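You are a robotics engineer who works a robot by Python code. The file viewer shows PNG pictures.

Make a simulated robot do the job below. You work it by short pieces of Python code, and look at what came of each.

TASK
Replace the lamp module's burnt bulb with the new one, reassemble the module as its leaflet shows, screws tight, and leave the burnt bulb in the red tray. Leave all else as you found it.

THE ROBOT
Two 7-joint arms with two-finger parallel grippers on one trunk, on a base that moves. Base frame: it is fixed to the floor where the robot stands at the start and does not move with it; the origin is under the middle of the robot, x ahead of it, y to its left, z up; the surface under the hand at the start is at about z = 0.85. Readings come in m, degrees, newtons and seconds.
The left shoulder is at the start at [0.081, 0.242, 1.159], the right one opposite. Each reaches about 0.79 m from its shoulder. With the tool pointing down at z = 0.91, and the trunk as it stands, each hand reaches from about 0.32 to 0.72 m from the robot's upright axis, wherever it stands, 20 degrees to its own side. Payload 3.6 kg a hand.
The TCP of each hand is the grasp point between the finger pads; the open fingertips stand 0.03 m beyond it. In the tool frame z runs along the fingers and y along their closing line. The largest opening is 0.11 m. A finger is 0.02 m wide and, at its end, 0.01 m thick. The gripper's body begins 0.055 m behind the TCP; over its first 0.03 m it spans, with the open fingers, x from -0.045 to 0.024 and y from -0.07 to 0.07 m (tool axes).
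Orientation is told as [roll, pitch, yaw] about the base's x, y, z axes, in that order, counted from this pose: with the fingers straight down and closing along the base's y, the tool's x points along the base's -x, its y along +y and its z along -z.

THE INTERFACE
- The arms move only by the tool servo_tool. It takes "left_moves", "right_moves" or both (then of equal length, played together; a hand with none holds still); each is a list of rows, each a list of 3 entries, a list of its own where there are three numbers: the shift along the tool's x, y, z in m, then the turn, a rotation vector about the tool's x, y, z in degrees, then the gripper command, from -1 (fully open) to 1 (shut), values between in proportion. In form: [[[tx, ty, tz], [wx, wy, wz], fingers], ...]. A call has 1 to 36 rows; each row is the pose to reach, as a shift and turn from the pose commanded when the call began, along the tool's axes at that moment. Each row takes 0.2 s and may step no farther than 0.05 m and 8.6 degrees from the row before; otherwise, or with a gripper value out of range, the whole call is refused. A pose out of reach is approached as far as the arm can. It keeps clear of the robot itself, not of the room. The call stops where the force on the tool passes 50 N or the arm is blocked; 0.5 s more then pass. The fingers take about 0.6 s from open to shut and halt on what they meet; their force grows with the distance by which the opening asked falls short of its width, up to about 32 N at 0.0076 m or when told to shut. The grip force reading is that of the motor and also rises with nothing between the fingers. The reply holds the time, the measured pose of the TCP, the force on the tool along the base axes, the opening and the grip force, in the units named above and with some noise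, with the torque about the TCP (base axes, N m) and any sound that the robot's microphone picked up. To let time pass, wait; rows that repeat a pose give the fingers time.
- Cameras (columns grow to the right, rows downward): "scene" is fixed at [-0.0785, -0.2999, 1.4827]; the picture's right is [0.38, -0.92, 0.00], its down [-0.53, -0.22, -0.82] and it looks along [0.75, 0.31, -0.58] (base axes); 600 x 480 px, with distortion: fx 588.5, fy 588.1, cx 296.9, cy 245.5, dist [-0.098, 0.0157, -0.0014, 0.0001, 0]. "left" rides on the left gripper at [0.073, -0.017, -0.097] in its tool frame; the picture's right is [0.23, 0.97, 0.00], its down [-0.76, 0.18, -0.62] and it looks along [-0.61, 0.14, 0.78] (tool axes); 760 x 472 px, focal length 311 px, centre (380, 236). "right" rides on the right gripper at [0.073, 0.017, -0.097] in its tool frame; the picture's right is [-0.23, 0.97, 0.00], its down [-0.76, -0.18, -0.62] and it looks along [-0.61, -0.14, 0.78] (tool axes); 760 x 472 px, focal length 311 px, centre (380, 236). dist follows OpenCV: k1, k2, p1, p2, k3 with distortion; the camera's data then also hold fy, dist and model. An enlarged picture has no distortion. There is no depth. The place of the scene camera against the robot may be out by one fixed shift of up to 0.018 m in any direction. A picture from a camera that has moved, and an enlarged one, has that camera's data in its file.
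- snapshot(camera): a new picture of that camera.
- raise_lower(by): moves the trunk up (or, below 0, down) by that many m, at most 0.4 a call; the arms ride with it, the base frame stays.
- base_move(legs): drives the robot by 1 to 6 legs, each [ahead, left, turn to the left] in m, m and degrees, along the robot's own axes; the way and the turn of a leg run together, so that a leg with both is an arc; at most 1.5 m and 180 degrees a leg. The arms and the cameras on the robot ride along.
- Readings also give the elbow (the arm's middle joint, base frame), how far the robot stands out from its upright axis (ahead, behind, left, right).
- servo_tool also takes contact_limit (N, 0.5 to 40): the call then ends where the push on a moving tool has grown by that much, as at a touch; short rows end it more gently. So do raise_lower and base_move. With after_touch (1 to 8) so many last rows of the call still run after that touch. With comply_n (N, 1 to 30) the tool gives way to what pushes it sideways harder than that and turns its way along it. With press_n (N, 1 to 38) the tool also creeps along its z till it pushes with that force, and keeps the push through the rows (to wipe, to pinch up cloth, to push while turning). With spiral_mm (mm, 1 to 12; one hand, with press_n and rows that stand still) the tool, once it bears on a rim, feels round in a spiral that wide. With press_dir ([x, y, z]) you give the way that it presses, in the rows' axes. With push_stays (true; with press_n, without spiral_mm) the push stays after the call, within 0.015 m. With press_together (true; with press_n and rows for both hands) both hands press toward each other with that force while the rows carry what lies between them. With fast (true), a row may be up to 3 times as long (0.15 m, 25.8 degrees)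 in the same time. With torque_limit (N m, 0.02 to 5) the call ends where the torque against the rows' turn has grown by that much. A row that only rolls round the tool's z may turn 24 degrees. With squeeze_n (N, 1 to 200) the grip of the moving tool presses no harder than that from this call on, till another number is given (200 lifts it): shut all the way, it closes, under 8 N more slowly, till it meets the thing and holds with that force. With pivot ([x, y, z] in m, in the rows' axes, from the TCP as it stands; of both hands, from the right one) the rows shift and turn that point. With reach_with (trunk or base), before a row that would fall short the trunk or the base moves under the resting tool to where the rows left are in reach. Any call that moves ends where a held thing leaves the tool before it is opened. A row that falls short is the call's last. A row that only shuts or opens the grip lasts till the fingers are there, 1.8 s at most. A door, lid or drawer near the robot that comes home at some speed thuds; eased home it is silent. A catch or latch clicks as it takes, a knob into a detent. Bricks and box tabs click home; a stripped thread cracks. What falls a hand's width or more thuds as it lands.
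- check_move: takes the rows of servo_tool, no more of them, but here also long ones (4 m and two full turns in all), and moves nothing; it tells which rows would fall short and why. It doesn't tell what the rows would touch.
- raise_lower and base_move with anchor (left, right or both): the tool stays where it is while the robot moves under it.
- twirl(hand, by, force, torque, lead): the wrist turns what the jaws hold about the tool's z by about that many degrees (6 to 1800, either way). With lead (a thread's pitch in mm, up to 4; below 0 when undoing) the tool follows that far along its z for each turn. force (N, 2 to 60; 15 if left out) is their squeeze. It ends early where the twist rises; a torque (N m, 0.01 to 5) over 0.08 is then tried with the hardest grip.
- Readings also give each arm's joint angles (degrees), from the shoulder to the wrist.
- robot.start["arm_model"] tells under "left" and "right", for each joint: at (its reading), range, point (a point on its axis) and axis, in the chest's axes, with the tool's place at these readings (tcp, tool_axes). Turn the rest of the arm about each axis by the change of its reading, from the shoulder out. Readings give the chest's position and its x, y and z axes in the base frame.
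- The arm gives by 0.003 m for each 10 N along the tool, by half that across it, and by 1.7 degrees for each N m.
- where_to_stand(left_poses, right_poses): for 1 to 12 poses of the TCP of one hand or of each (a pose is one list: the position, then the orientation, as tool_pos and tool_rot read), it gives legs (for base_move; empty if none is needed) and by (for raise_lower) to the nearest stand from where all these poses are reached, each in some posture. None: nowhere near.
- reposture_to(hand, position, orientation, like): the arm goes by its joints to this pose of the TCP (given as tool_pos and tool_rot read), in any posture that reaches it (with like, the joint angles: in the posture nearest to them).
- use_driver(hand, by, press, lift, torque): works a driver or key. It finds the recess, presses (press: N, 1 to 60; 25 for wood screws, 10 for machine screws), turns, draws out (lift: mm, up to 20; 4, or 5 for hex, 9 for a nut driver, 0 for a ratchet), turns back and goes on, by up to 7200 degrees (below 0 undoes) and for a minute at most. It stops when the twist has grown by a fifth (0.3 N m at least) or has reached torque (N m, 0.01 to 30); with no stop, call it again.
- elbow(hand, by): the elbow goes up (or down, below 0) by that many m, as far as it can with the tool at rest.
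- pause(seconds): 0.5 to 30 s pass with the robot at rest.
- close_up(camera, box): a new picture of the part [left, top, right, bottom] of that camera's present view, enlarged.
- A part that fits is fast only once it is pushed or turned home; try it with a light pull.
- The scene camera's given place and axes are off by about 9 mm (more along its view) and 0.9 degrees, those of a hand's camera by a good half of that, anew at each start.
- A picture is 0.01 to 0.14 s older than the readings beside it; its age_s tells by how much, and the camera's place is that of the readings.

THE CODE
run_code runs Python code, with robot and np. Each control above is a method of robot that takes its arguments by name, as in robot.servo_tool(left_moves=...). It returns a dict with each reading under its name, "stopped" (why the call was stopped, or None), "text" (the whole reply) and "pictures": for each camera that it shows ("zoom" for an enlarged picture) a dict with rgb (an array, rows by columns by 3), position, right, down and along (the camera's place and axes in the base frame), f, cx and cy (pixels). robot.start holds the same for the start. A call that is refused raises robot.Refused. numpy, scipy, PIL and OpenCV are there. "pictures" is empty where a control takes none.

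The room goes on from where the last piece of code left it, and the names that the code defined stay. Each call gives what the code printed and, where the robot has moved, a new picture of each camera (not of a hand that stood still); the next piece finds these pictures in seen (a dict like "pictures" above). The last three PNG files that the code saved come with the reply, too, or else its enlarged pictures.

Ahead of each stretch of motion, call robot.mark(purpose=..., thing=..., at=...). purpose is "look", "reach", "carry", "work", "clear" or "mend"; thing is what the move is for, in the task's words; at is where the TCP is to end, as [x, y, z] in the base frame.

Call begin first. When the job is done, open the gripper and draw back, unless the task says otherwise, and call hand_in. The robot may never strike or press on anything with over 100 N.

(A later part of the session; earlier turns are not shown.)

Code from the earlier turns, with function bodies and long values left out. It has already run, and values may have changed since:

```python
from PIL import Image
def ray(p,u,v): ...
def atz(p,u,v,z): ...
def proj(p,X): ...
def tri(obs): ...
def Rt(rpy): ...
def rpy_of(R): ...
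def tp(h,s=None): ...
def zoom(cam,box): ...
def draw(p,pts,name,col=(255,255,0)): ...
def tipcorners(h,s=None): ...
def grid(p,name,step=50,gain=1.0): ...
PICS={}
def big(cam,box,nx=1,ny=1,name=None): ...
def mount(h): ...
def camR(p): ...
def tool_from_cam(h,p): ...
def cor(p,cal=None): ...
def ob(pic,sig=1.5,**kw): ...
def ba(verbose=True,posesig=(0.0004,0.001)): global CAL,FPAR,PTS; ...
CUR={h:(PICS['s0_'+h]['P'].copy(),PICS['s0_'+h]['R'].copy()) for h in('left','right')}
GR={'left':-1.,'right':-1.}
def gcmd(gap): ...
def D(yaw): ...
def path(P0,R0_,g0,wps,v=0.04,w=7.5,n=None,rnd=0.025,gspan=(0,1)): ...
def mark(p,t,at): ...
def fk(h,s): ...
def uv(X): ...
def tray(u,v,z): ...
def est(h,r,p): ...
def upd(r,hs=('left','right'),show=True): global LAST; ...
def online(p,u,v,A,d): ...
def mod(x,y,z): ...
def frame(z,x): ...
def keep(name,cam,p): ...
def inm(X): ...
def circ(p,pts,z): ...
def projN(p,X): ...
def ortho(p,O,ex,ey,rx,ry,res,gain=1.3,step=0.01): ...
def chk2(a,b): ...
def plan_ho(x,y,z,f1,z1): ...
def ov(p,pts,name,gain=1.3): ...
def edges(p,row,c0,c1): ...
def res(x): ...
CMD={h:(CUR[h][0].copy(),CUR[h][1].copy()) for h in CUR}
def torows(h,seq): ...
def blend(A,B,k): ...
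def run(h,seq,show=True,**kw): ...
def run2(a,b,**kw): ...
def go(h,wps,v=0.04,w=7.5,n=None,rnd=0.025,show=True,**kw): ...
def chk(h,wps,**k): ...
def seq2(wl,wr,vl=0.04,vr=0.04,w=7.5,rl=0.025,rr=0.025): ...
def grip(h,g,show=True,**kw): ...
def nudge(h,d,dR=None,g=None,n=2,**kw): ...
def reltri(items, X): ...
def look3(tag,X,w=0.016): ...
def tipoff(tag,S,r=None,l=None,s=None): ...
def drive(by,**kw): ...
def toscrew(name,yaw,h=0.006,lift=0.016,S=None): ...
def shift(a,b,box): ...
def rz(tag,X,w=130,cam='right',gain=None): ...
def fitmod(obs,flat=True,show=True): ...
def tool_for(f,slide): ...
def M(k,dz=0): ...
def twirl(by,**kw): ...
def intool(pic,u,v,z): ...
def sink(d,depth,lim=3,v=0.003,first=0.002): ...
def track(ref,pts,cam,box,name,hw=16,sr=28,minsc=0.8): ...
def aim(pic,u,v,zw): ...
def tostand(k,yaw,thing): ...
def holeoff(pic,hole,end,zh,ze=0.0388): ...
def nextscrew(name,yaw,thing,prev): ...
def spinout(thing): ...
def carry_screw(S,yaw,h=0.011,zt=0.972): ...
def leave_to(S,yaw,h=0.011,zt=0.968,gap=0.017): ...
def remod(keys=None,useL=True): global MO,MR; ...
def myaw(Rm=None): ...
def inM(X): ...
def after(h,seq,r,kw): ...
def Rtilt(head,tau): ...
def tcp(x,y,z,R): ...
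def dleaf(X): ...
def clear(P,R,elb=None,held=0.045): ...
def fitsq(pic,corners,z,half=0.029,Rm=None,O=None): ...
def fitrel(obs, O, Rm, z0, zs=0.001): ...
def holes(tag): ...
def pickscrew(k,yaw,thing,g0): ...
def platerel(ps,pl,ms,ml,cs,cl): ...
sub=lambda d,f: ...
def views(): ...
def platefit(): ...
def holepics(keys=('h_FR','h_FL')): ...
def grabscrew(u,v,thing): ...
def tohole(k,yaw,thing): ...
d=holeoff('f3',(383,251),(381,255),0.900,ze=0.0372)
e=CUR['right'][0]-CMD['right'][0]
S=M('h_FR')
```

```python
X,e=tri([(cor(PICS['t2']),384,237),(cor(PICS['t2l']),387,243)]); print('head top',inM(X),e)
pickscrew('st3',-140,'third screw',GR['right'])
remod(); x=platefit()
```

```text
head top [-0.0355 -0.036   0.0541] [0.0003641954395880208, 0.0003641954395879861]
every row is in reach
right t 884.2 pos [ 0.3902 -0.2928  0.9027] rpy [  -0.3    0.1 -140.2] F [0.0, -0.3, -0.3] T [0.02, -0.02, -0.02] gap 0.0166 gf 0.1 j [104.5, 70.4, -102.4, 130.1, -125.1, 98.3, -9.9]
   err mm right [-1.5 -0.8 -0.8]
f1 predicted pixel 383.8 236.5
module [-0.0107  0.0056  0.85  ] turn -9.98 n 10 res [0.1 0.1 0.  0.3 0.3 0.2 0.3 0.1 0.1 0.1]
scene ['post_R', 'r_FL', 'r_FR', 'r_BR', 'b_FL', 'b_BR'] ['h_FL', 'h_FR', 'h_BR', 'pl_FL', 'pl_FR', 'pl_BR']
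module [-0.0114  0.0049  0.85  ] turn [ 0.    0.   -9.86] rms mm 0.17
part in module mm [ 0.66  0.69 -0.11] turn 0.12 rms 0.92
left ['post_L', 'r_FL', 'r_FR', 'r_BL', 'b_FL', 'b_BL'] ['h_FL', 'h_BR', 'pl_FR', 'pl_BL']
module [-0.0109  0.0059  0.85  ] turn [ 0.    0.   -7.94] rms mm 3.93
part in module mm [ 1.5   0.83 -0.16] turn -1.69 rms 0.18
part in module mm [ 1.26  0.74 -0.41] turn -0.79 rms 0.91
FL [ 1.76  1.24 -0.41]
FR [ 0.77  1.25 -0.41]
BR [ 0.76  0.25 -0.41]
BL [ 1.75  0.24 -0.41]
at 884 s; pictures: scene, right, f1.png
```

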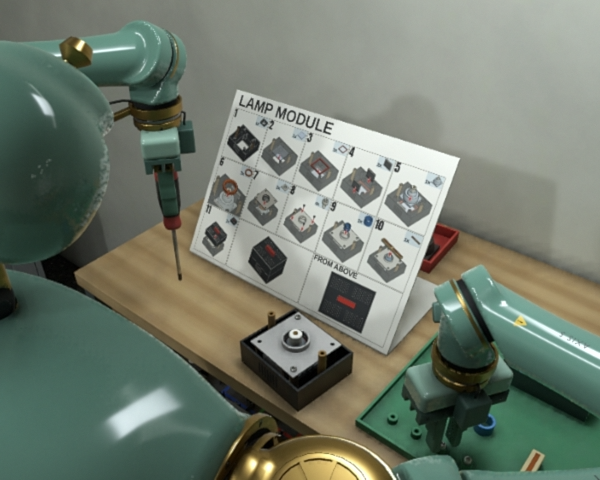

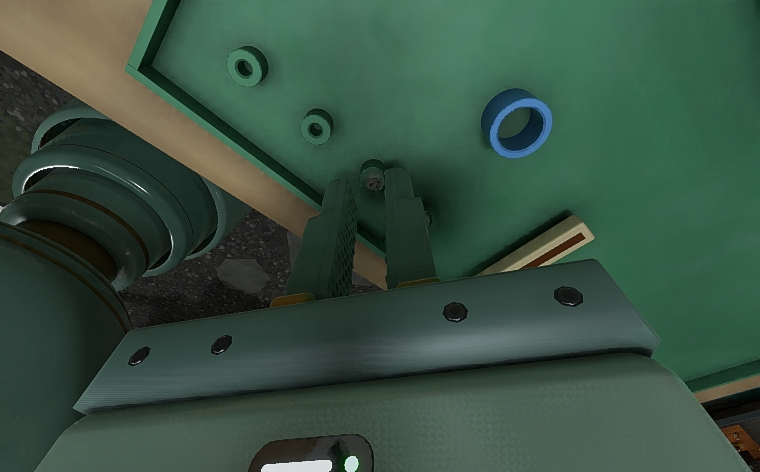

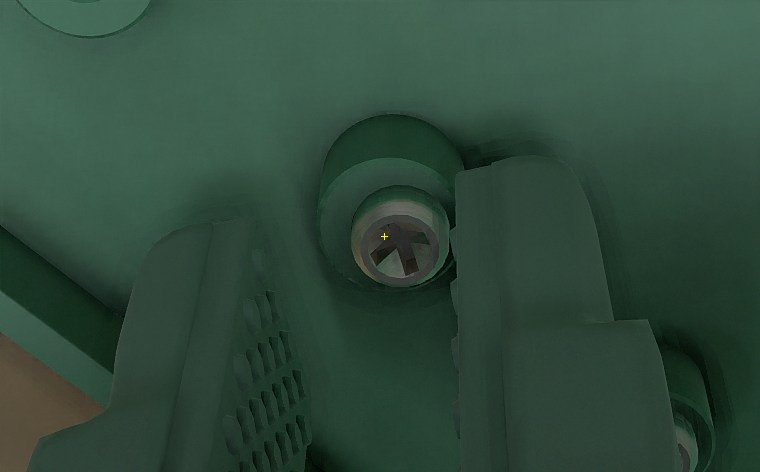

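```python
def grabscrew(u,v,thing):
    d=aim('f1',u,v,0.8667); e=CUR['right'][0]-CMD['right'][0]; e[2]=0
    d=0.9*d+0.7*e; Pc,Rc=CMD['right']; Rv=D(rpy_of(Rc)[2]); z=Pc[2]-(CUR['right'][0][2]-0.8924)
    r=run('right',path(Pc,Rc,GR['right'],[(Pc+d+[0,0,-0.002],Rv,gcmd(0.0122)),(np.array([*(Pc+d)[:2],min(z,0.8924)-0.002]),Rv,gcmd(0.0122))],v=0.0025,rnd=0.0005),contact_limit=2.5,squeeze_n=14)
    h=CUR['right'][0][2]; print('tcp z',h)
    if 0.8926<h<0.8955:
        mark('work',thing,CUR['right'][0]); grip('right',1.0,squeeze_n=14)
    rz('f2',CUR['right'][0]-[0,0,0.027],w=126)
grabscrew(402,249,'third screw')
```

```text
offset mm tool [ 0.08  1.93 -0.01]
right t 885.9 pos [ 0.3913 -0.2936  0.8949] rpy [  -0.1    0.  -140.3] F [-0.1, -0.2, -0.7] T [0.02, 0.02, 0.01] gap 0.0122 gf 0.1 j [103.3, 69.9, -102.7, 129.5, -126.0, 97.4, -9.4]
STOPPED: stopped in row 6 (right hand): the force on the tool changed by as much as was asked; the commanded pose now lies on the row's line, as far along as the tool got
  >> ["stopped in row 6 (right hand): the force on the tool changed by as much as was asked; the commanded pose now lies on the row's line, as far along as the tool got"]
tcp z 0.8949206339605653
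right t 886.5 pos [ 0.3913 -0.2938  0.8949] rpy [  -0.1    0.  -140.2] F [1.4, 0.6, 1.7] T [0.02, -0.06, 0.0] gap 0.0081 gf 22.2 j [103.3, 70.0, -102.7, 129.6, -126.0, 97.4, -9.5]
f2 predicted pixel 380.3 239.4
at 887 s; pictures: scene, right, f2.png
```

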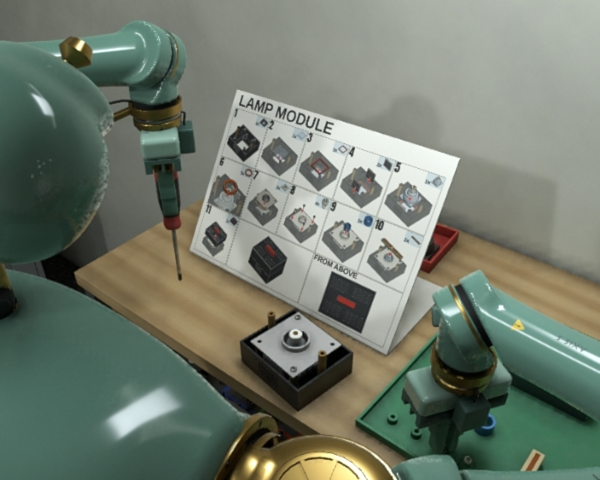

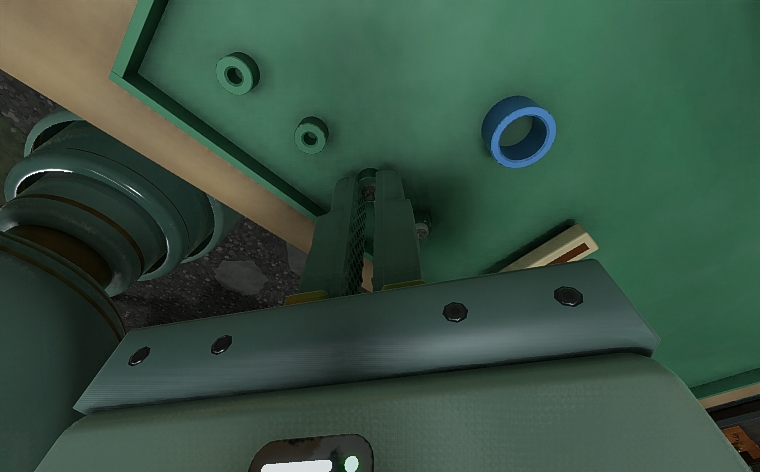

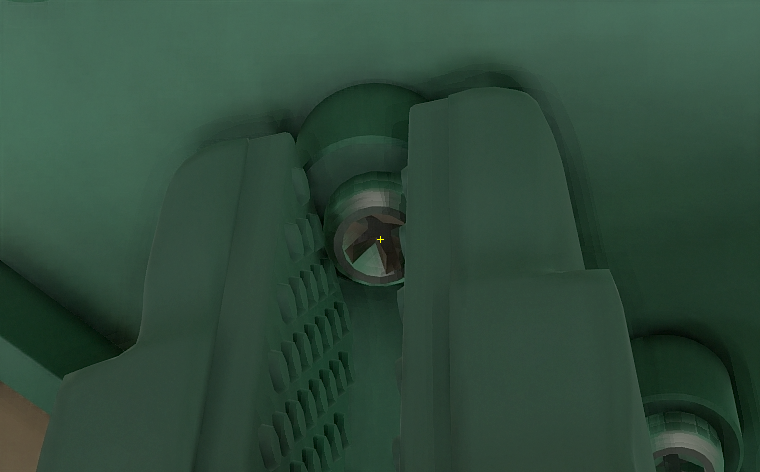

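```python
tohole('h_BR',0,'third screw')
```

```text
every row is in reach
right t 891.8 pos [ 0.4737 -0.115   0.9415] rpy [-0.2 -0.  -0.2] F [0.4, 0.5, 0.1] T [0.02, -0.02, 0.01] gap 0.008 gf 21.5 j [113.9, 31.0, -105.9, 107.3, -110.4, 93.5, -133.8]
   err mm right [ 0.8  1.1 -1.5]
f3 predicted pixel 382.8 238.7
f3s predicted pixel 299.4 240.6
at 892 s; pictures: scene, right, f3.png, f3s.png
```

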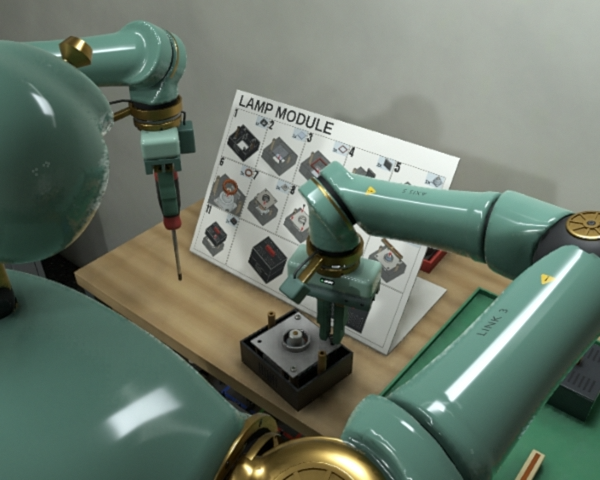

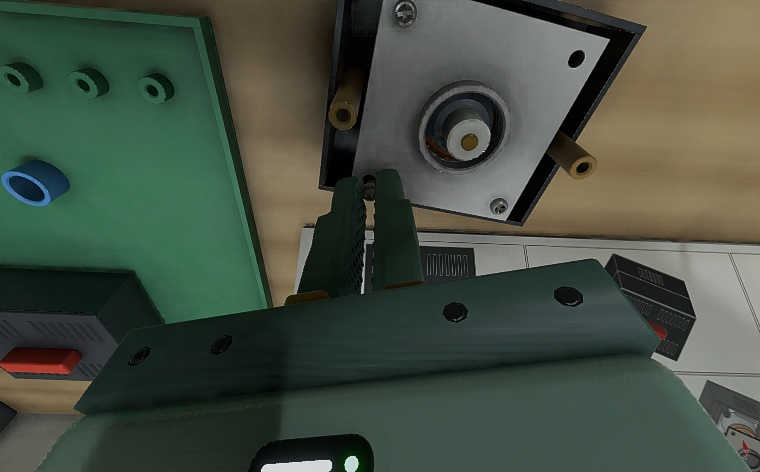

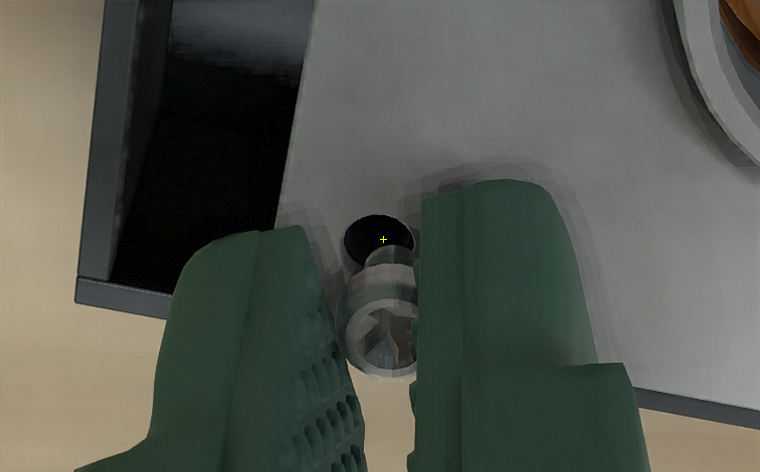

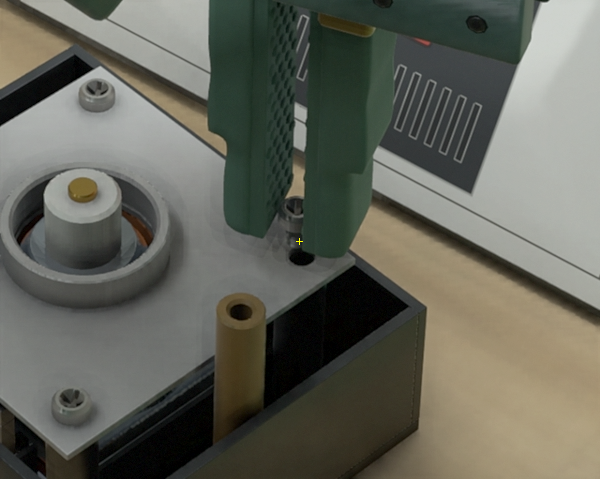

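```python
d=holeoff('f3',(379,247),(389,265),0.900,ze=0.0373); e=CUR['right'][0]-CMD['right'][0]; e[2]=0; print(d,e)
nudge('right',d+0.6*e+[0,0,-0.0032],n=3)
S=M('h_BR'); rz('f3',S,w=126); rz('f3s',S+[0,0,0.004],w=100,cam='scene')
```

```text
hole-end mm [-0.35 -1.07  4.17]
[ 0.0003 -0.0011  0.    ] [0.0005 0.0007 0.    ]
right t 892.7 pos [ 0.4736 -0.1157  0.939 ] rpy [-0.2 -0.   0.3] F [0.3, -0.3, 0.5] T [-0.01, 0.0, 0.0] gap 0.008 gf 21.2 j [113.6, 31.1, -106.1, 107.4, -110.6, 93.1, -134.1]
   err mm right [-0.3  0.7 -0.2]
f3 predicted pixel 380.4 237.8
f3s predicted pixel 301.3 240.5
at 893 s; pictures: scene, right, f3.png, f3s.png
```

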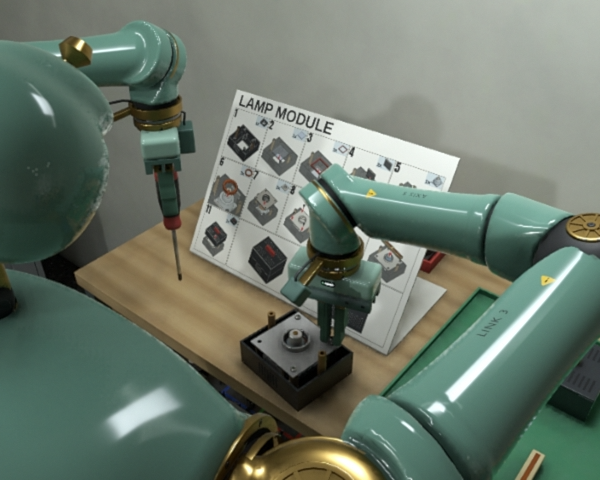

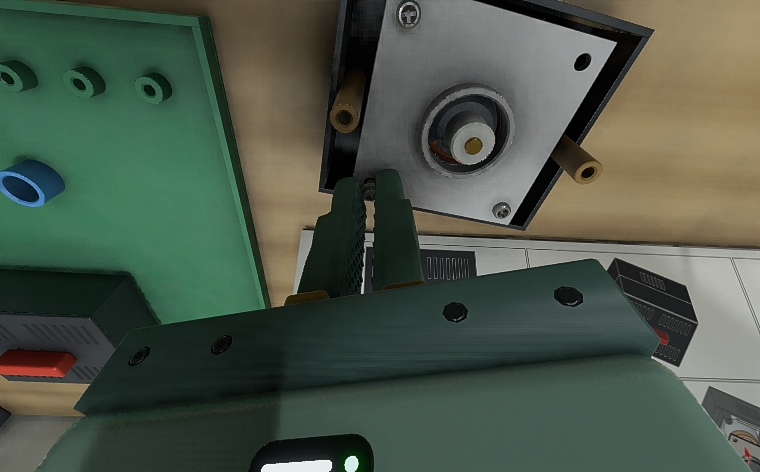

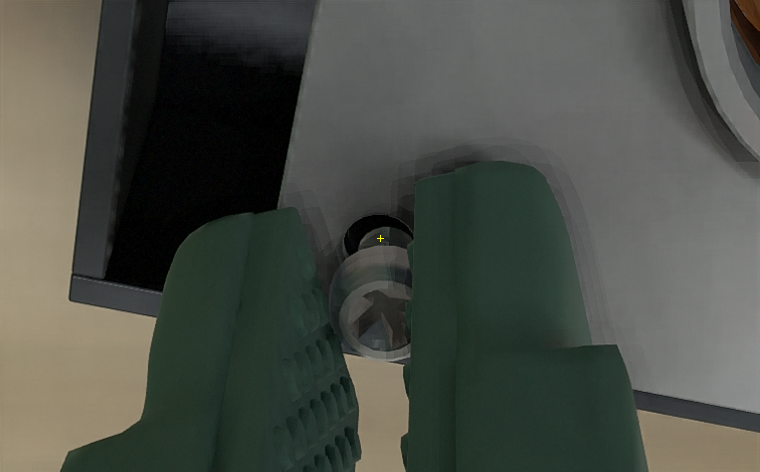

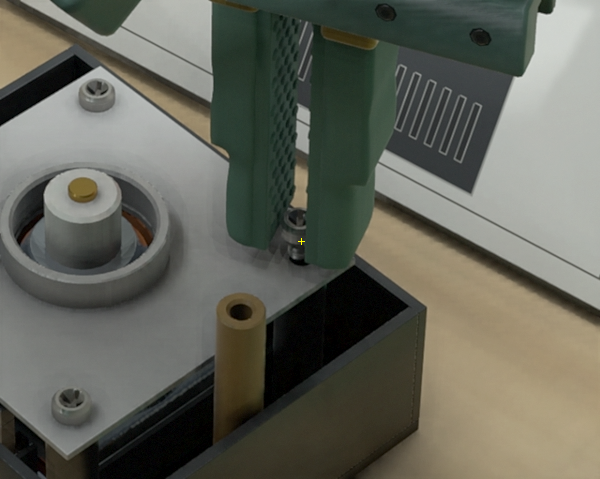

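```python
d=holeoff('f3',(379,247),(383,246),0.900,ze=0.0373); e=CUR['right'][0]-CMD['right'][0]; e[2]=0; print(d,e)
sink(0.7*d+0.4*e,0.009,lim=3.5,v=0.002)
h=CUR['right'][0][2]-0.93; print('tips over plate',h)
S=M('h_BR'); rz('f3',S,w=126); rz('f3s',S+[0,0,0.004],w=100,cam='scene')
```

```text
hole-end mm [-0.94 -0.63  1.75]
[ 0.0009 -0.0006  0.    ] [-0.0002  0.0004  0.    ]
right t 894.3 pos [ 0.4742 -0.1164  0.9335] rpy [-0.2  0.   0.3] F [-0.7, 0.0, -1.6] T [-0.03, 0.01, 0.0] gap 0.008 gf 21.6 j [113.1, 31.0, -106.4, 107.1, -110.9, 92.6, -134.0]
STOPPED: stopped in row 6 (right hand): the force on the tool changed by as much as was asked; the commanded pose now lies on the row's line, as far along as the tool got
  >> ["stopped in row 6 (right hand): the force on the tool changed by as much as was asked; the commanded pose now lies on the row's line, as far along as the tool got"]
tips over plate 0.003549941914990362
f3 predicted pixel 380.2 237.8
f3s predicted pixel 301.3 240.5
at 894 s; pictures: scene, right, f3.png, f3s.png
```

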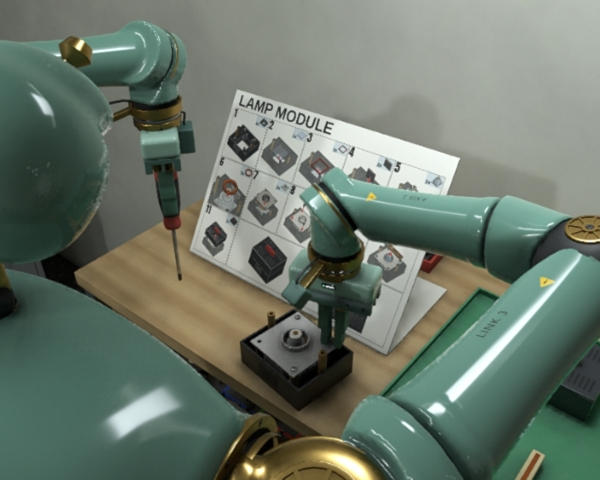

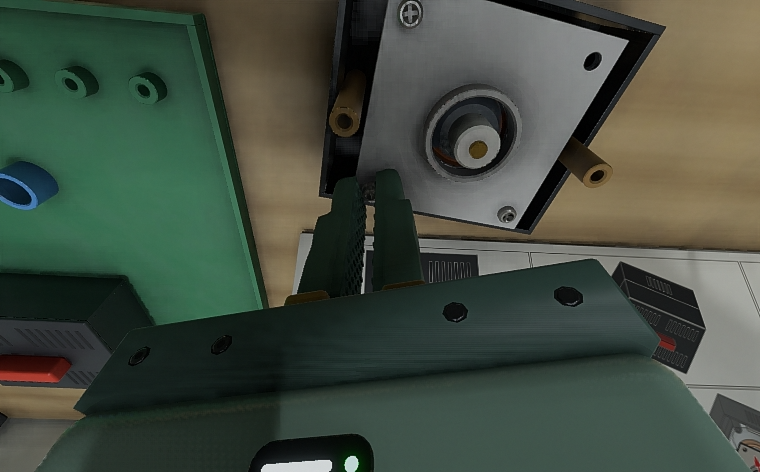

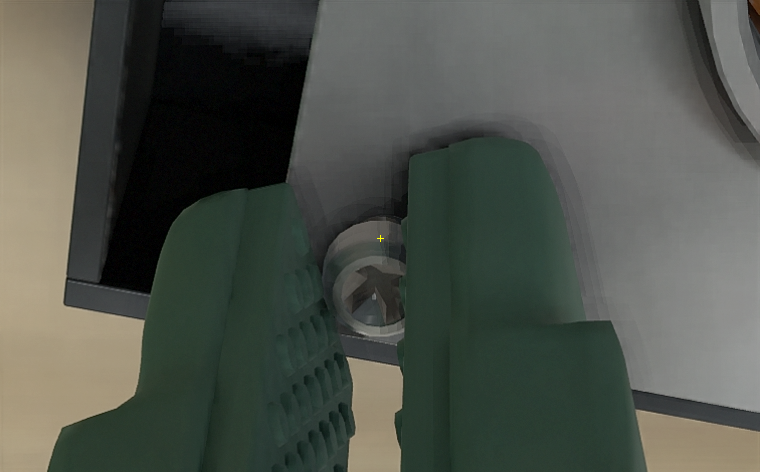

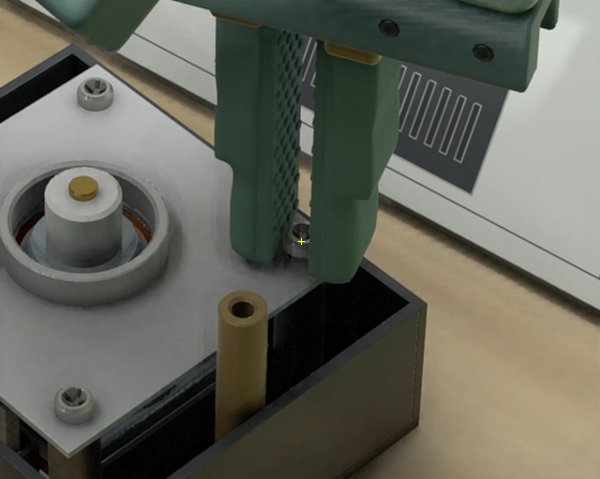

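```python
mark('work','third screw',CUR['right'][0]-[0,0,0.002])
r=twirl(1200,force=12,lead=0.7,torque=0.04)
remod()
S=M('h_BR'); rz('t2',S+[0,0,0.004],w=126); rz('t2l',S+[0,0,0.004],w=126,cam='left'); rz('t2s',S+[0,0,0.004],w=100,cam='scene')
```

```text
right t 949.2 pos [ 0.4737 -0.1164  0.931 ] rpy [ 0.1  0.4 58.8] F [-0.3, -0.2, -1.3] T [0.02, -0.01, 0.01] gap 0.0151 gf 0.0 j [89.9, 31.7, -78.4, 107.0, -139.5, 122.0, 152.9]
  >> ['fingers rolled: 1200.0', 'strokes: 7']
module [-0.0089  0.0072  0.85  ] turn -13.26 n 10 res [0.1 0.1 0.1 0.1 0.8 0.3 0.5 0.1 0.1 0.4]
t2 predicted pixel 384.9 239.1
t2l predicted pixel 383.5 238.2
t2s predicted pixel 299.7 242.0
at 949 s; pictures: scene, right, t2.png, t2l.png, t2s.png
```

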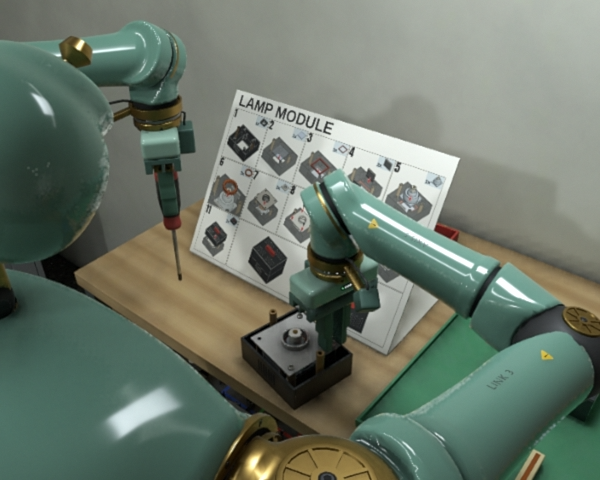

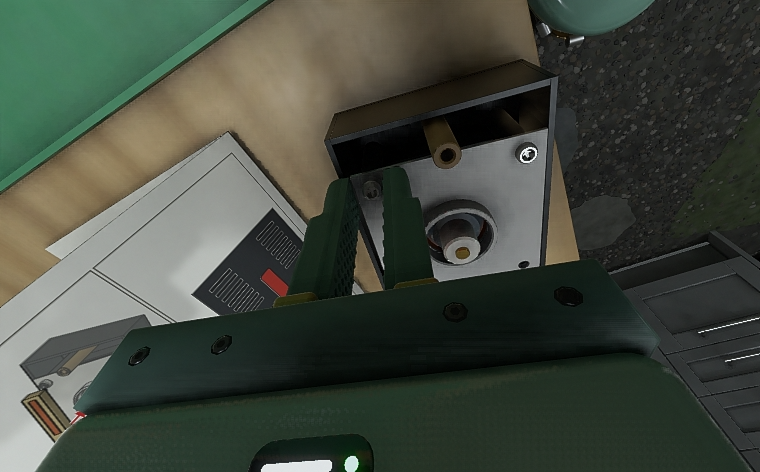

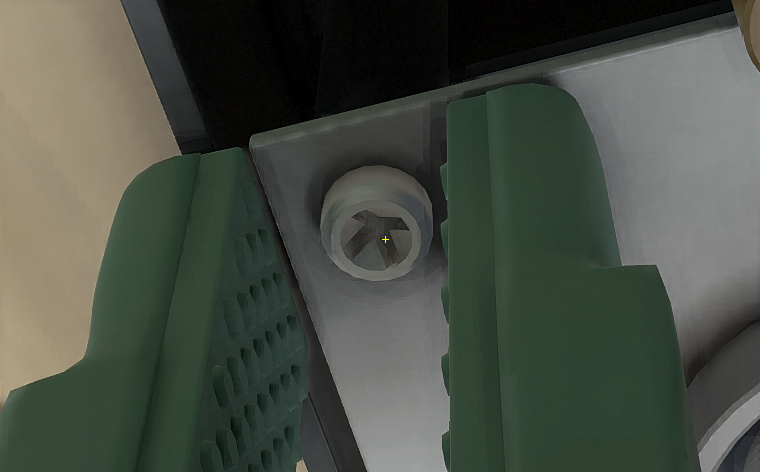

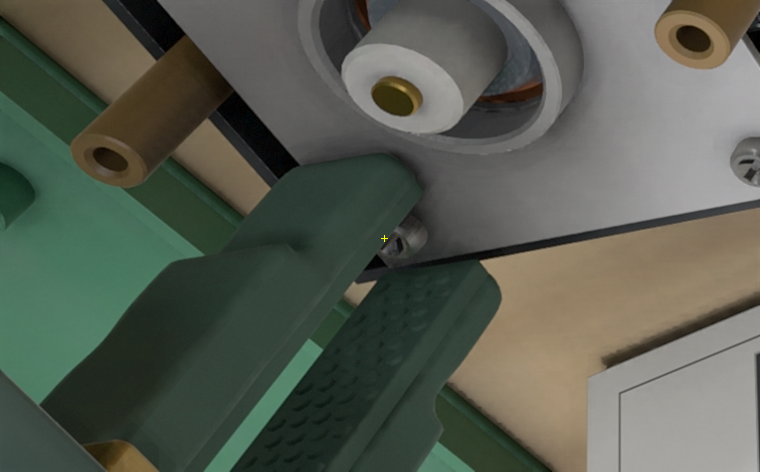

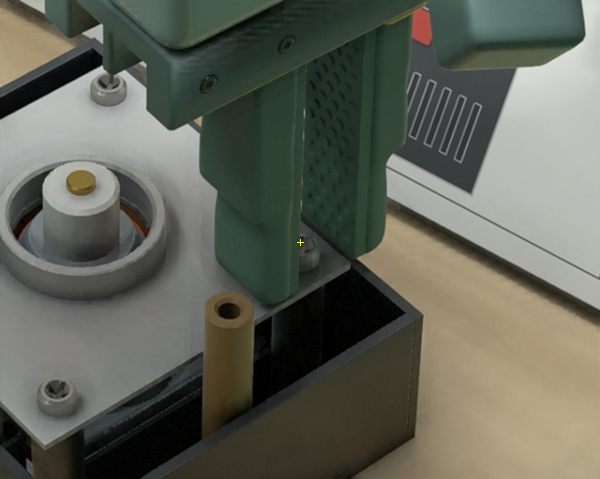

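```python
X,e=tri([(cor(PICS['t2']),376,240),(cor(PICS['t2l']),391,247)]); print('head top',inM(X),e)
pickscrew('st4',-150,'fourth screw',GR['right'])
remod()
```

```text
head top [ 0.0372 -0.0358  0.0541] [0.0006640448130231256, 0.0006640448130230207]
every row is in reach
right t 954.7 pos [ 0.3806 -0.3265  0.9021] rpy [   0.    -0.1 -150. ] F [0.2, 0.2, -0.1] T [-0.02, 0.01, 0.02] gap 0.017 gf 0.0 j [101.7, 77.0, -99.4, 130.3, -126.5, 100.1, -7.3]
   err mm right [-0.4 -0.  -1.4]
f1 predicted pixel 382.5 240.5
module [-0.009   0.0073  0.85  ] turn -13.28 n 10 res [0.2 0.1 0.  0.3 0.1 0.3 0.4 0.2 0.1 0.1]
at 955 s; pictures: scene, right, f1.png
```

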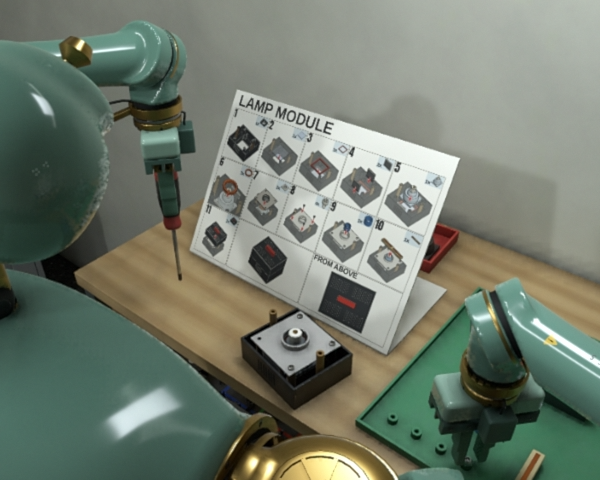

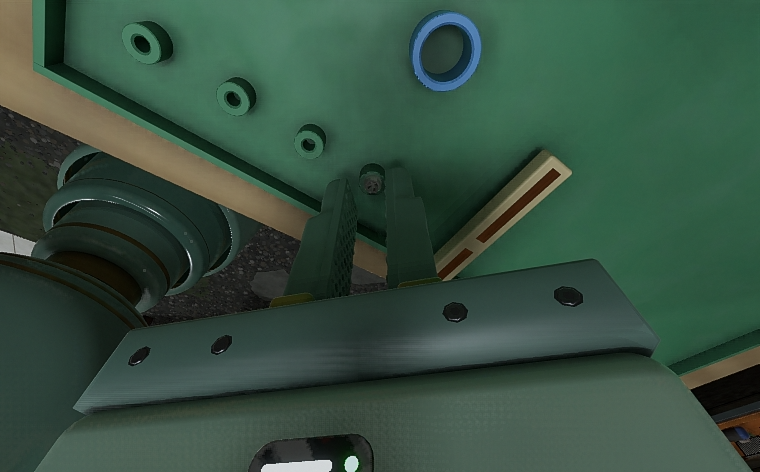

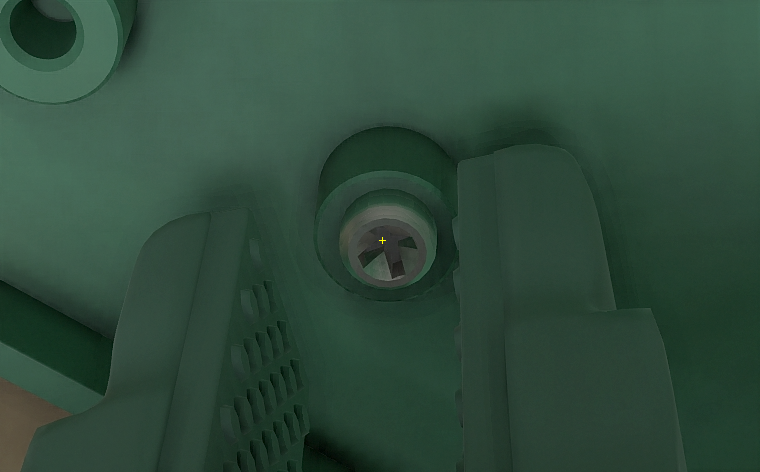

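```python
grabscrew(387,252,'fourth screw')
```

```text
offset mm tool [-0.73  0.32  0.  ]
right t 956.5 pos [ 0.3814 -0.3276  0.8941] rpy [  -0.    -0.1 -150. ] F [0.0, 0.8, 2.0] T [0.05, -0.04, -0.01] gap 0.0119 gf 0.1 j [100.4, 76.9, -99.7, 130.0, -127.1, 98.7, -6.7]
STOPPED: stopped in row 7 (right hand): the force on the tool changed by as much as was asked; the commanded pose now lies on the row's line, as far along as the tool got
  >> ["stopped in row 7 (right hand): the force on the tool changed by as much as was asked; the commanded pose now lies on the row's line, as far along as the tool got"]
tcp z 0.8940566536387123
right t 957.1 pos [ 0.3816 -0.3279  0.8942] rpy [  -0.    -0.1 -150. ] F [-0.7, 0.3, 2.1] T [-0.02, -0.04, -0.01] gap 0.0079 gf 22.3 j [100.4, 76.9, -99.6, 130.0, -127.1, 98.7, -6.8]
f2 predicted pixel 385.5 239.0
at 957 s; pictures: scene, right, f2.png
```

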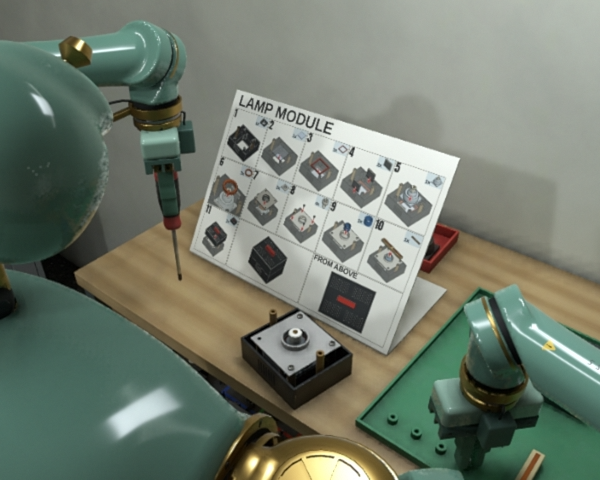

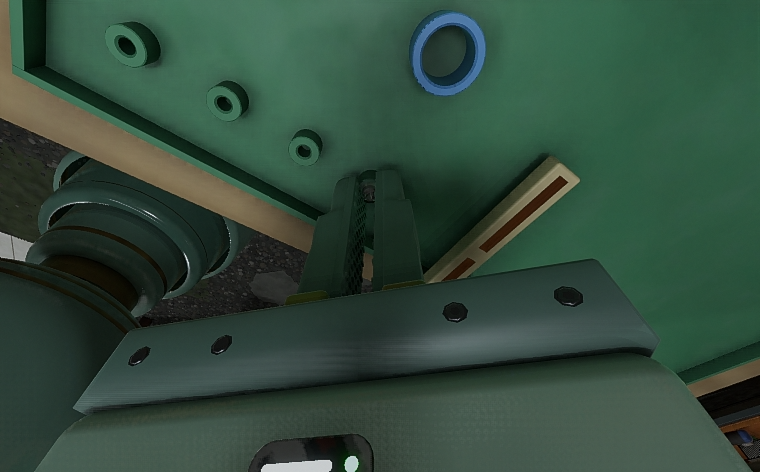

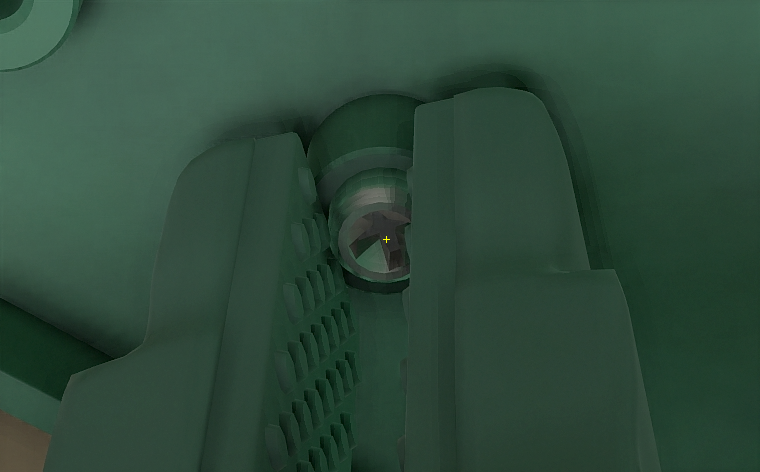

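```python
tohole('h_FL',0,'fourth screw')
```

```text
every row is in reach
right t 962.5 pos [ 0.442  -0.0172  0.9427] rpy [ 0.1 -0.2  0.3] F [0.1, 0.1, -1.6] T [-0.02, 0.03, -0.05] gap 0.0079 gf 22.1 j [110.9, 15.8, -101.3, 103.8, -111.8, 95.0, -122.5]
   err mm right [-1.9  1.1 -0.3]
f3 predicted pixel 381.5 240.1
f3s predicted pixel 302.7 238.7
at 963 s; pictures: scene, right, f3.png, f3s.png
```

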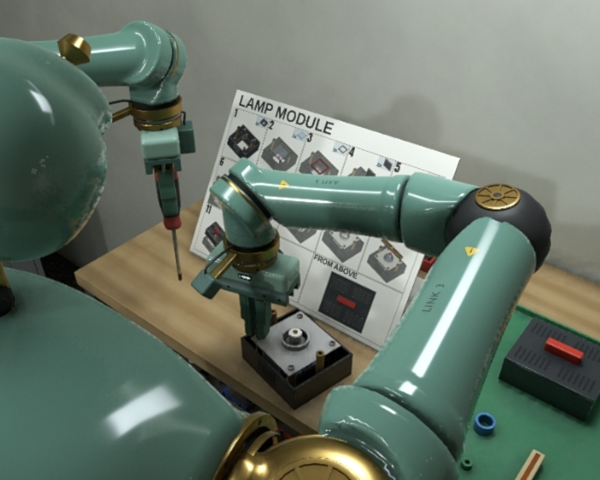

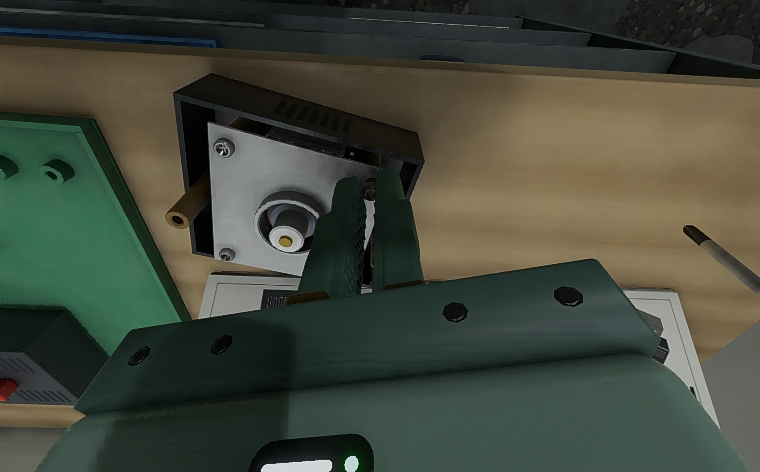

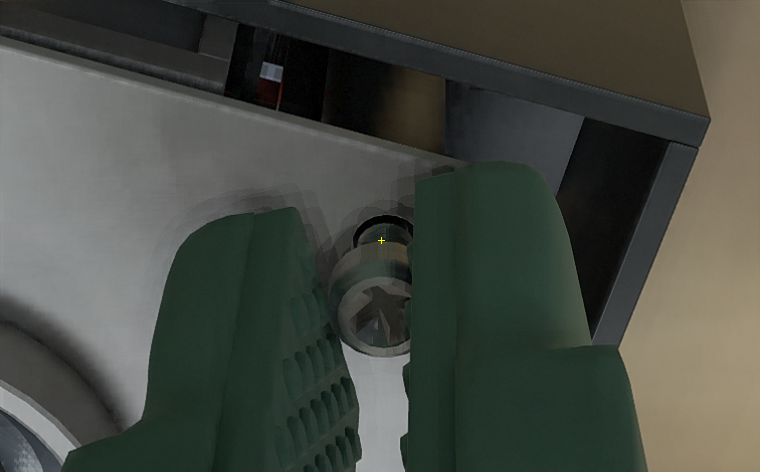

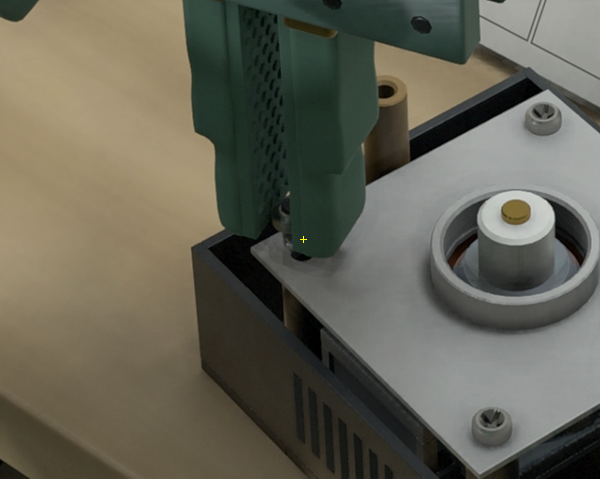

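```python
d=holeoff('f3',(388,247),(383,243),0.900,ze=0.0369); e=CUR['right'][0]-CMD['right'][0]; e[2]=0; print(d,e)
nudge('right',d+0.6*e+[0,0,-0.0043],n=3)
S=M('h_FL'); rz('f3',S,w=126); rz('f3s',S+[0,0,0.004],w=100,cam='scene')
```

```text
hole-end mm [-3.53 -0.59  5.79]
[ 0.0035 -0.0006  0.    ] [-0.0012  0.0007  0.    ]
right t 963.5 pos [ 0.4455 -0.0176  0.9392] rpy [ 0.  -0.3  0.2] F [-0.1, -0.1, 0.0] T [0.01, 0.0, -0.02] gap 0.0079 gf 22.2 j [110.5, 15.8, -101.7, 103.1, -112.0, 94.7, -122.9]
   err mm right [-0.6  0.4  0.6]
f3 predicted pixel 383.7 238.6
f3s predicted pixel 304.6 238.6
at 964 s; pictures: scene, right, f3.png, f3s.png
```

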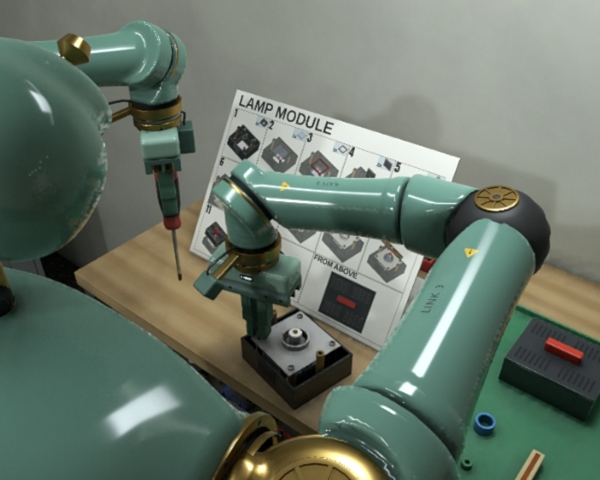

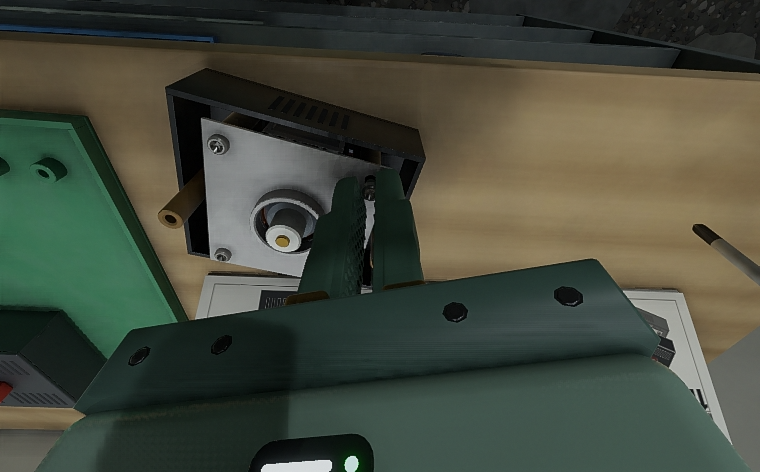

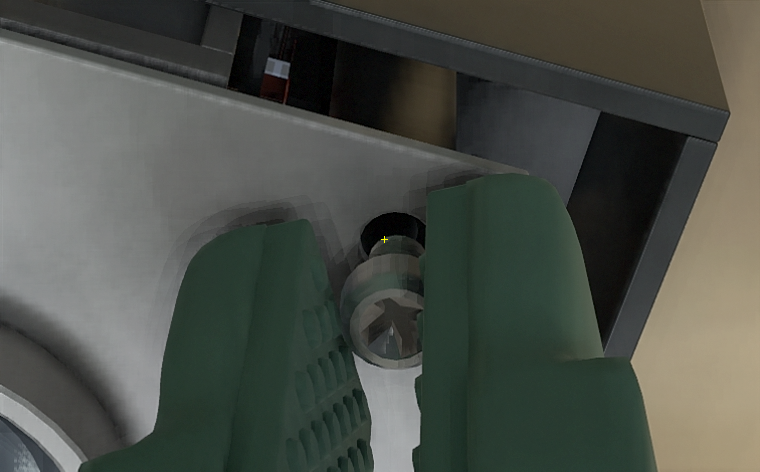

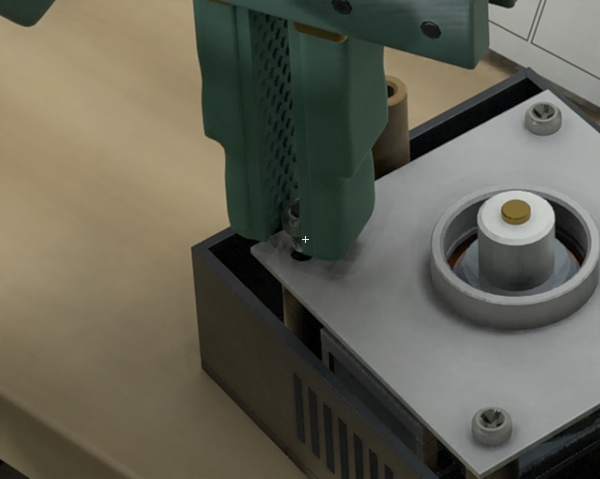

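```python
d=holeoff('f3',(396,244),(395,255),0.900,ze=0.0369); e=CUR['right'][0]-CMD['right'][0]; e[2]=0; print(d,e)
sink(0.7*d+0.5*e,0.009,lim=3.5,v=0.002)
h=CUR['right'][0][2]-0.93; print('tips over plate',h)
S=M('h_FL'); rz('f3',S,w=126); rz('f3s',S+[0,0,0.004],w=100,cam='scene')
```

```text
hole-end mm [-0.2  -0.02  2.26]
[ 0.0002 -0.      0.    ] [-0.0003  0.0002  0.    ]
right t 964.8 pos [ 0.4441 -0.0168  0.9365] rpy [ 0.  -0.3  0.2] F [0.3, 0.9, 2.3] T [0.04, 0.03, -0.03] gap 0.0079 gf 21.7 j [110.2, 15.6, -101.8, 103.3, -112.2, 94.3, -122.4]
STOPPED: stopped in row 4 (right hand): the force on the tool changed by as much as was asked; the commanded pose now lies on the row's line, as far along as the tool got
  >> ["stopped in row 4 (right hand): the force on the tool changed by as much as was asked; the commanded pose now lies on the row's line, as far along as the tool got"]
tips over plate 0.006509807312507054
f3 predicted pixel 383.1 240.0
f3s predicted pixel 304.6 238.6
at 965 s; pictures: scene, f3.png, f3s.png
```

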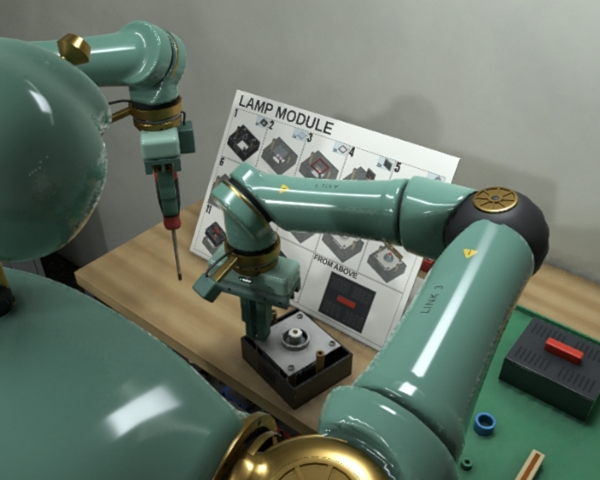

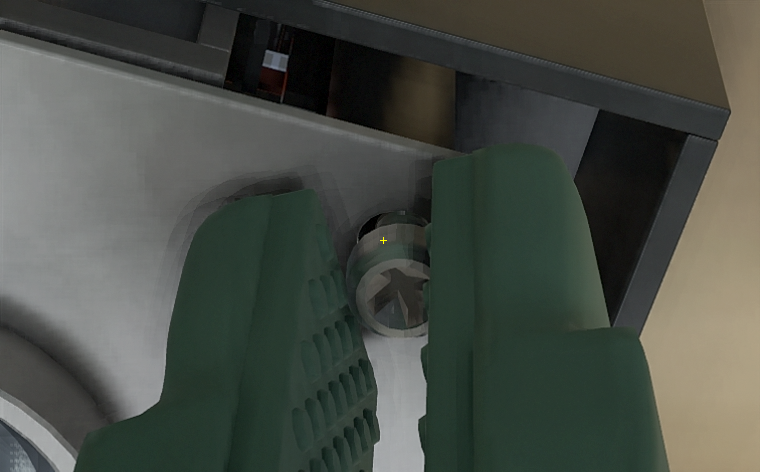

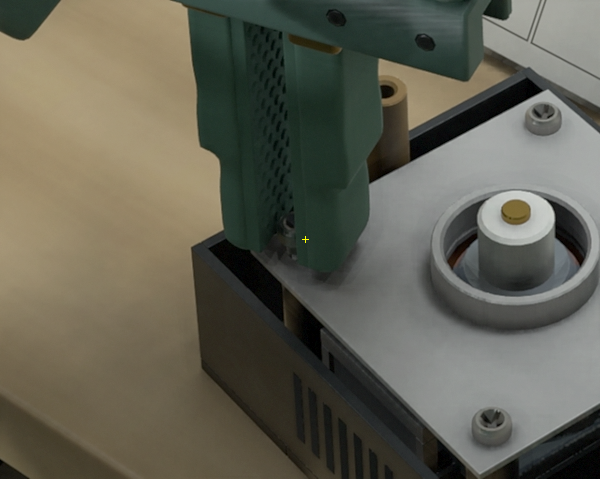

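```python
d=holeoff('f3',(394,243),(402,229),0.900,ze=0.0369); print(d, CUR['right'][0]-CMD['right'][0])
Pc,Rc=CMD['right']; dd=np.array([0.0014,-0.0008,0])
run('right',path(Pc,Rc,GR['right'],[(Pc+dd*0.6+[0,0,0.0007],None,None),(Pc+dd+[0,0,0.0002],None,None),(Pc+dd+[0,0,-0.006],None,None)],v=0.0012,rnd=0.0003),contact_limit=3.5)
h=CUR['right'][0][2]-0.93; print('tips over plate',h)
S=M('h_FL'); rz('f3',S,w=126); rz('f3s',S+[0,0,0.004],w=100,cam='scene')
```

```text
hole-end mm [-0.92 -0.9  -0.39]
[ 0.0009 -0.0009  0.    ] [0. 0. 0.]
right t 966.6 pos [ 0.4458 -0.0179  0.9359] rpy [ 0.  -0.2  0.2] F [-0.9, -0.7, 1.5] T [-0.01, 0.04, 0.02] gap 0.0079 gf 21.8 j [110.2, 15.7, -102.0, 102.9, -112.1, 94.3, -122.9]
STOPPED: stopped in row 6 (right hand): the force on the tool changed by as much as was asked; the commanded pose now lies on the row's line, as far along as the tool got
  >> ["stopped in row 6 (right hand): the force on the tool changed by as much as was asked; the commanded pose now lies on the row's line, as far along as the tool got"]
tips over plate 0.005938752487588794
f3 predicted pixel 385.7 238.5
f3s predicted pixel 304.6 238.6
at 967 s; pictures: scene, f3.png, f3s.png
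```

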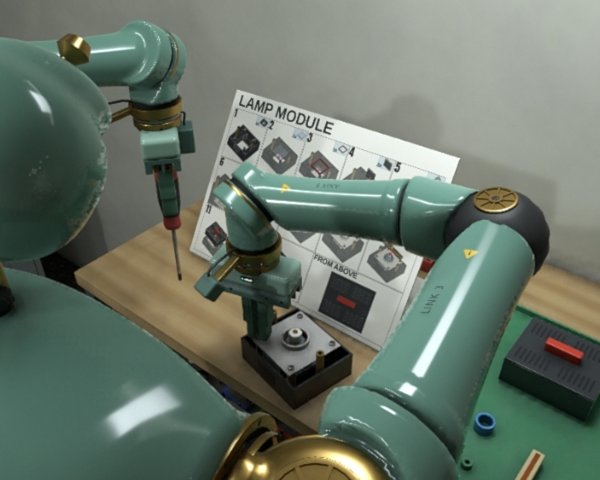

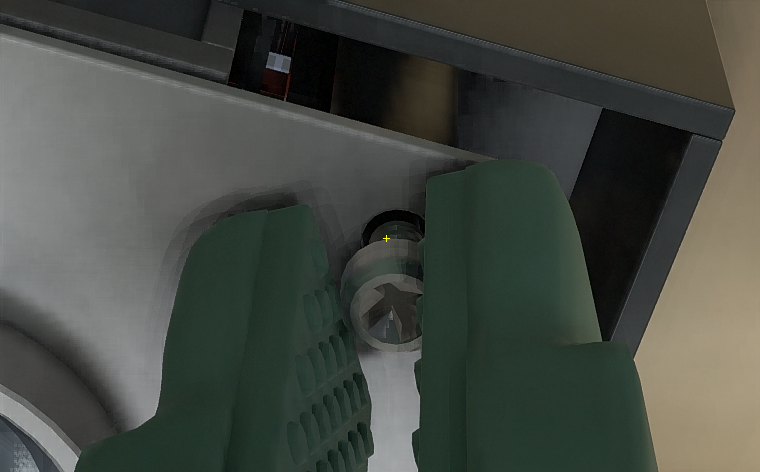

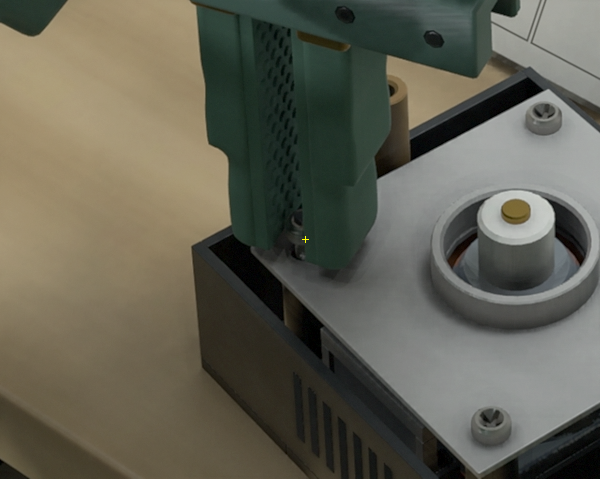

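```python
z=big('scene',[225,300,365,412],name='m_s5'); Image.fromarray((255*(z['rgb']/255.)**0.7).astype(np.uint8)).save('b.png')
z=big('left',[90,120,270,280],name='m_l5'); Image.fromarray((255*(z['rgb']/255.)**0.7).astype(np.uint8)).save('c.png')
z=big('right',[150,50,450,236],name='c_r5'); Image.fromarray((255*(z['rgb']/255.)**0.6).astype(np.uint8)).save('a.png')
remod()
Image.fromarray((255*(PICS['trk_scene']['rgb']/255.)**0.7).astype(np.uint8)).save('b.png')
```

```text
module [-0.0087  0.0073  0.85  ] turn -13.51 n 9 res [0.3 0.1 0.1 0.1 0.2 0.3 0.1 0.2 0.3]
at 967 s; pictures: c.png, a.png, b.png
```

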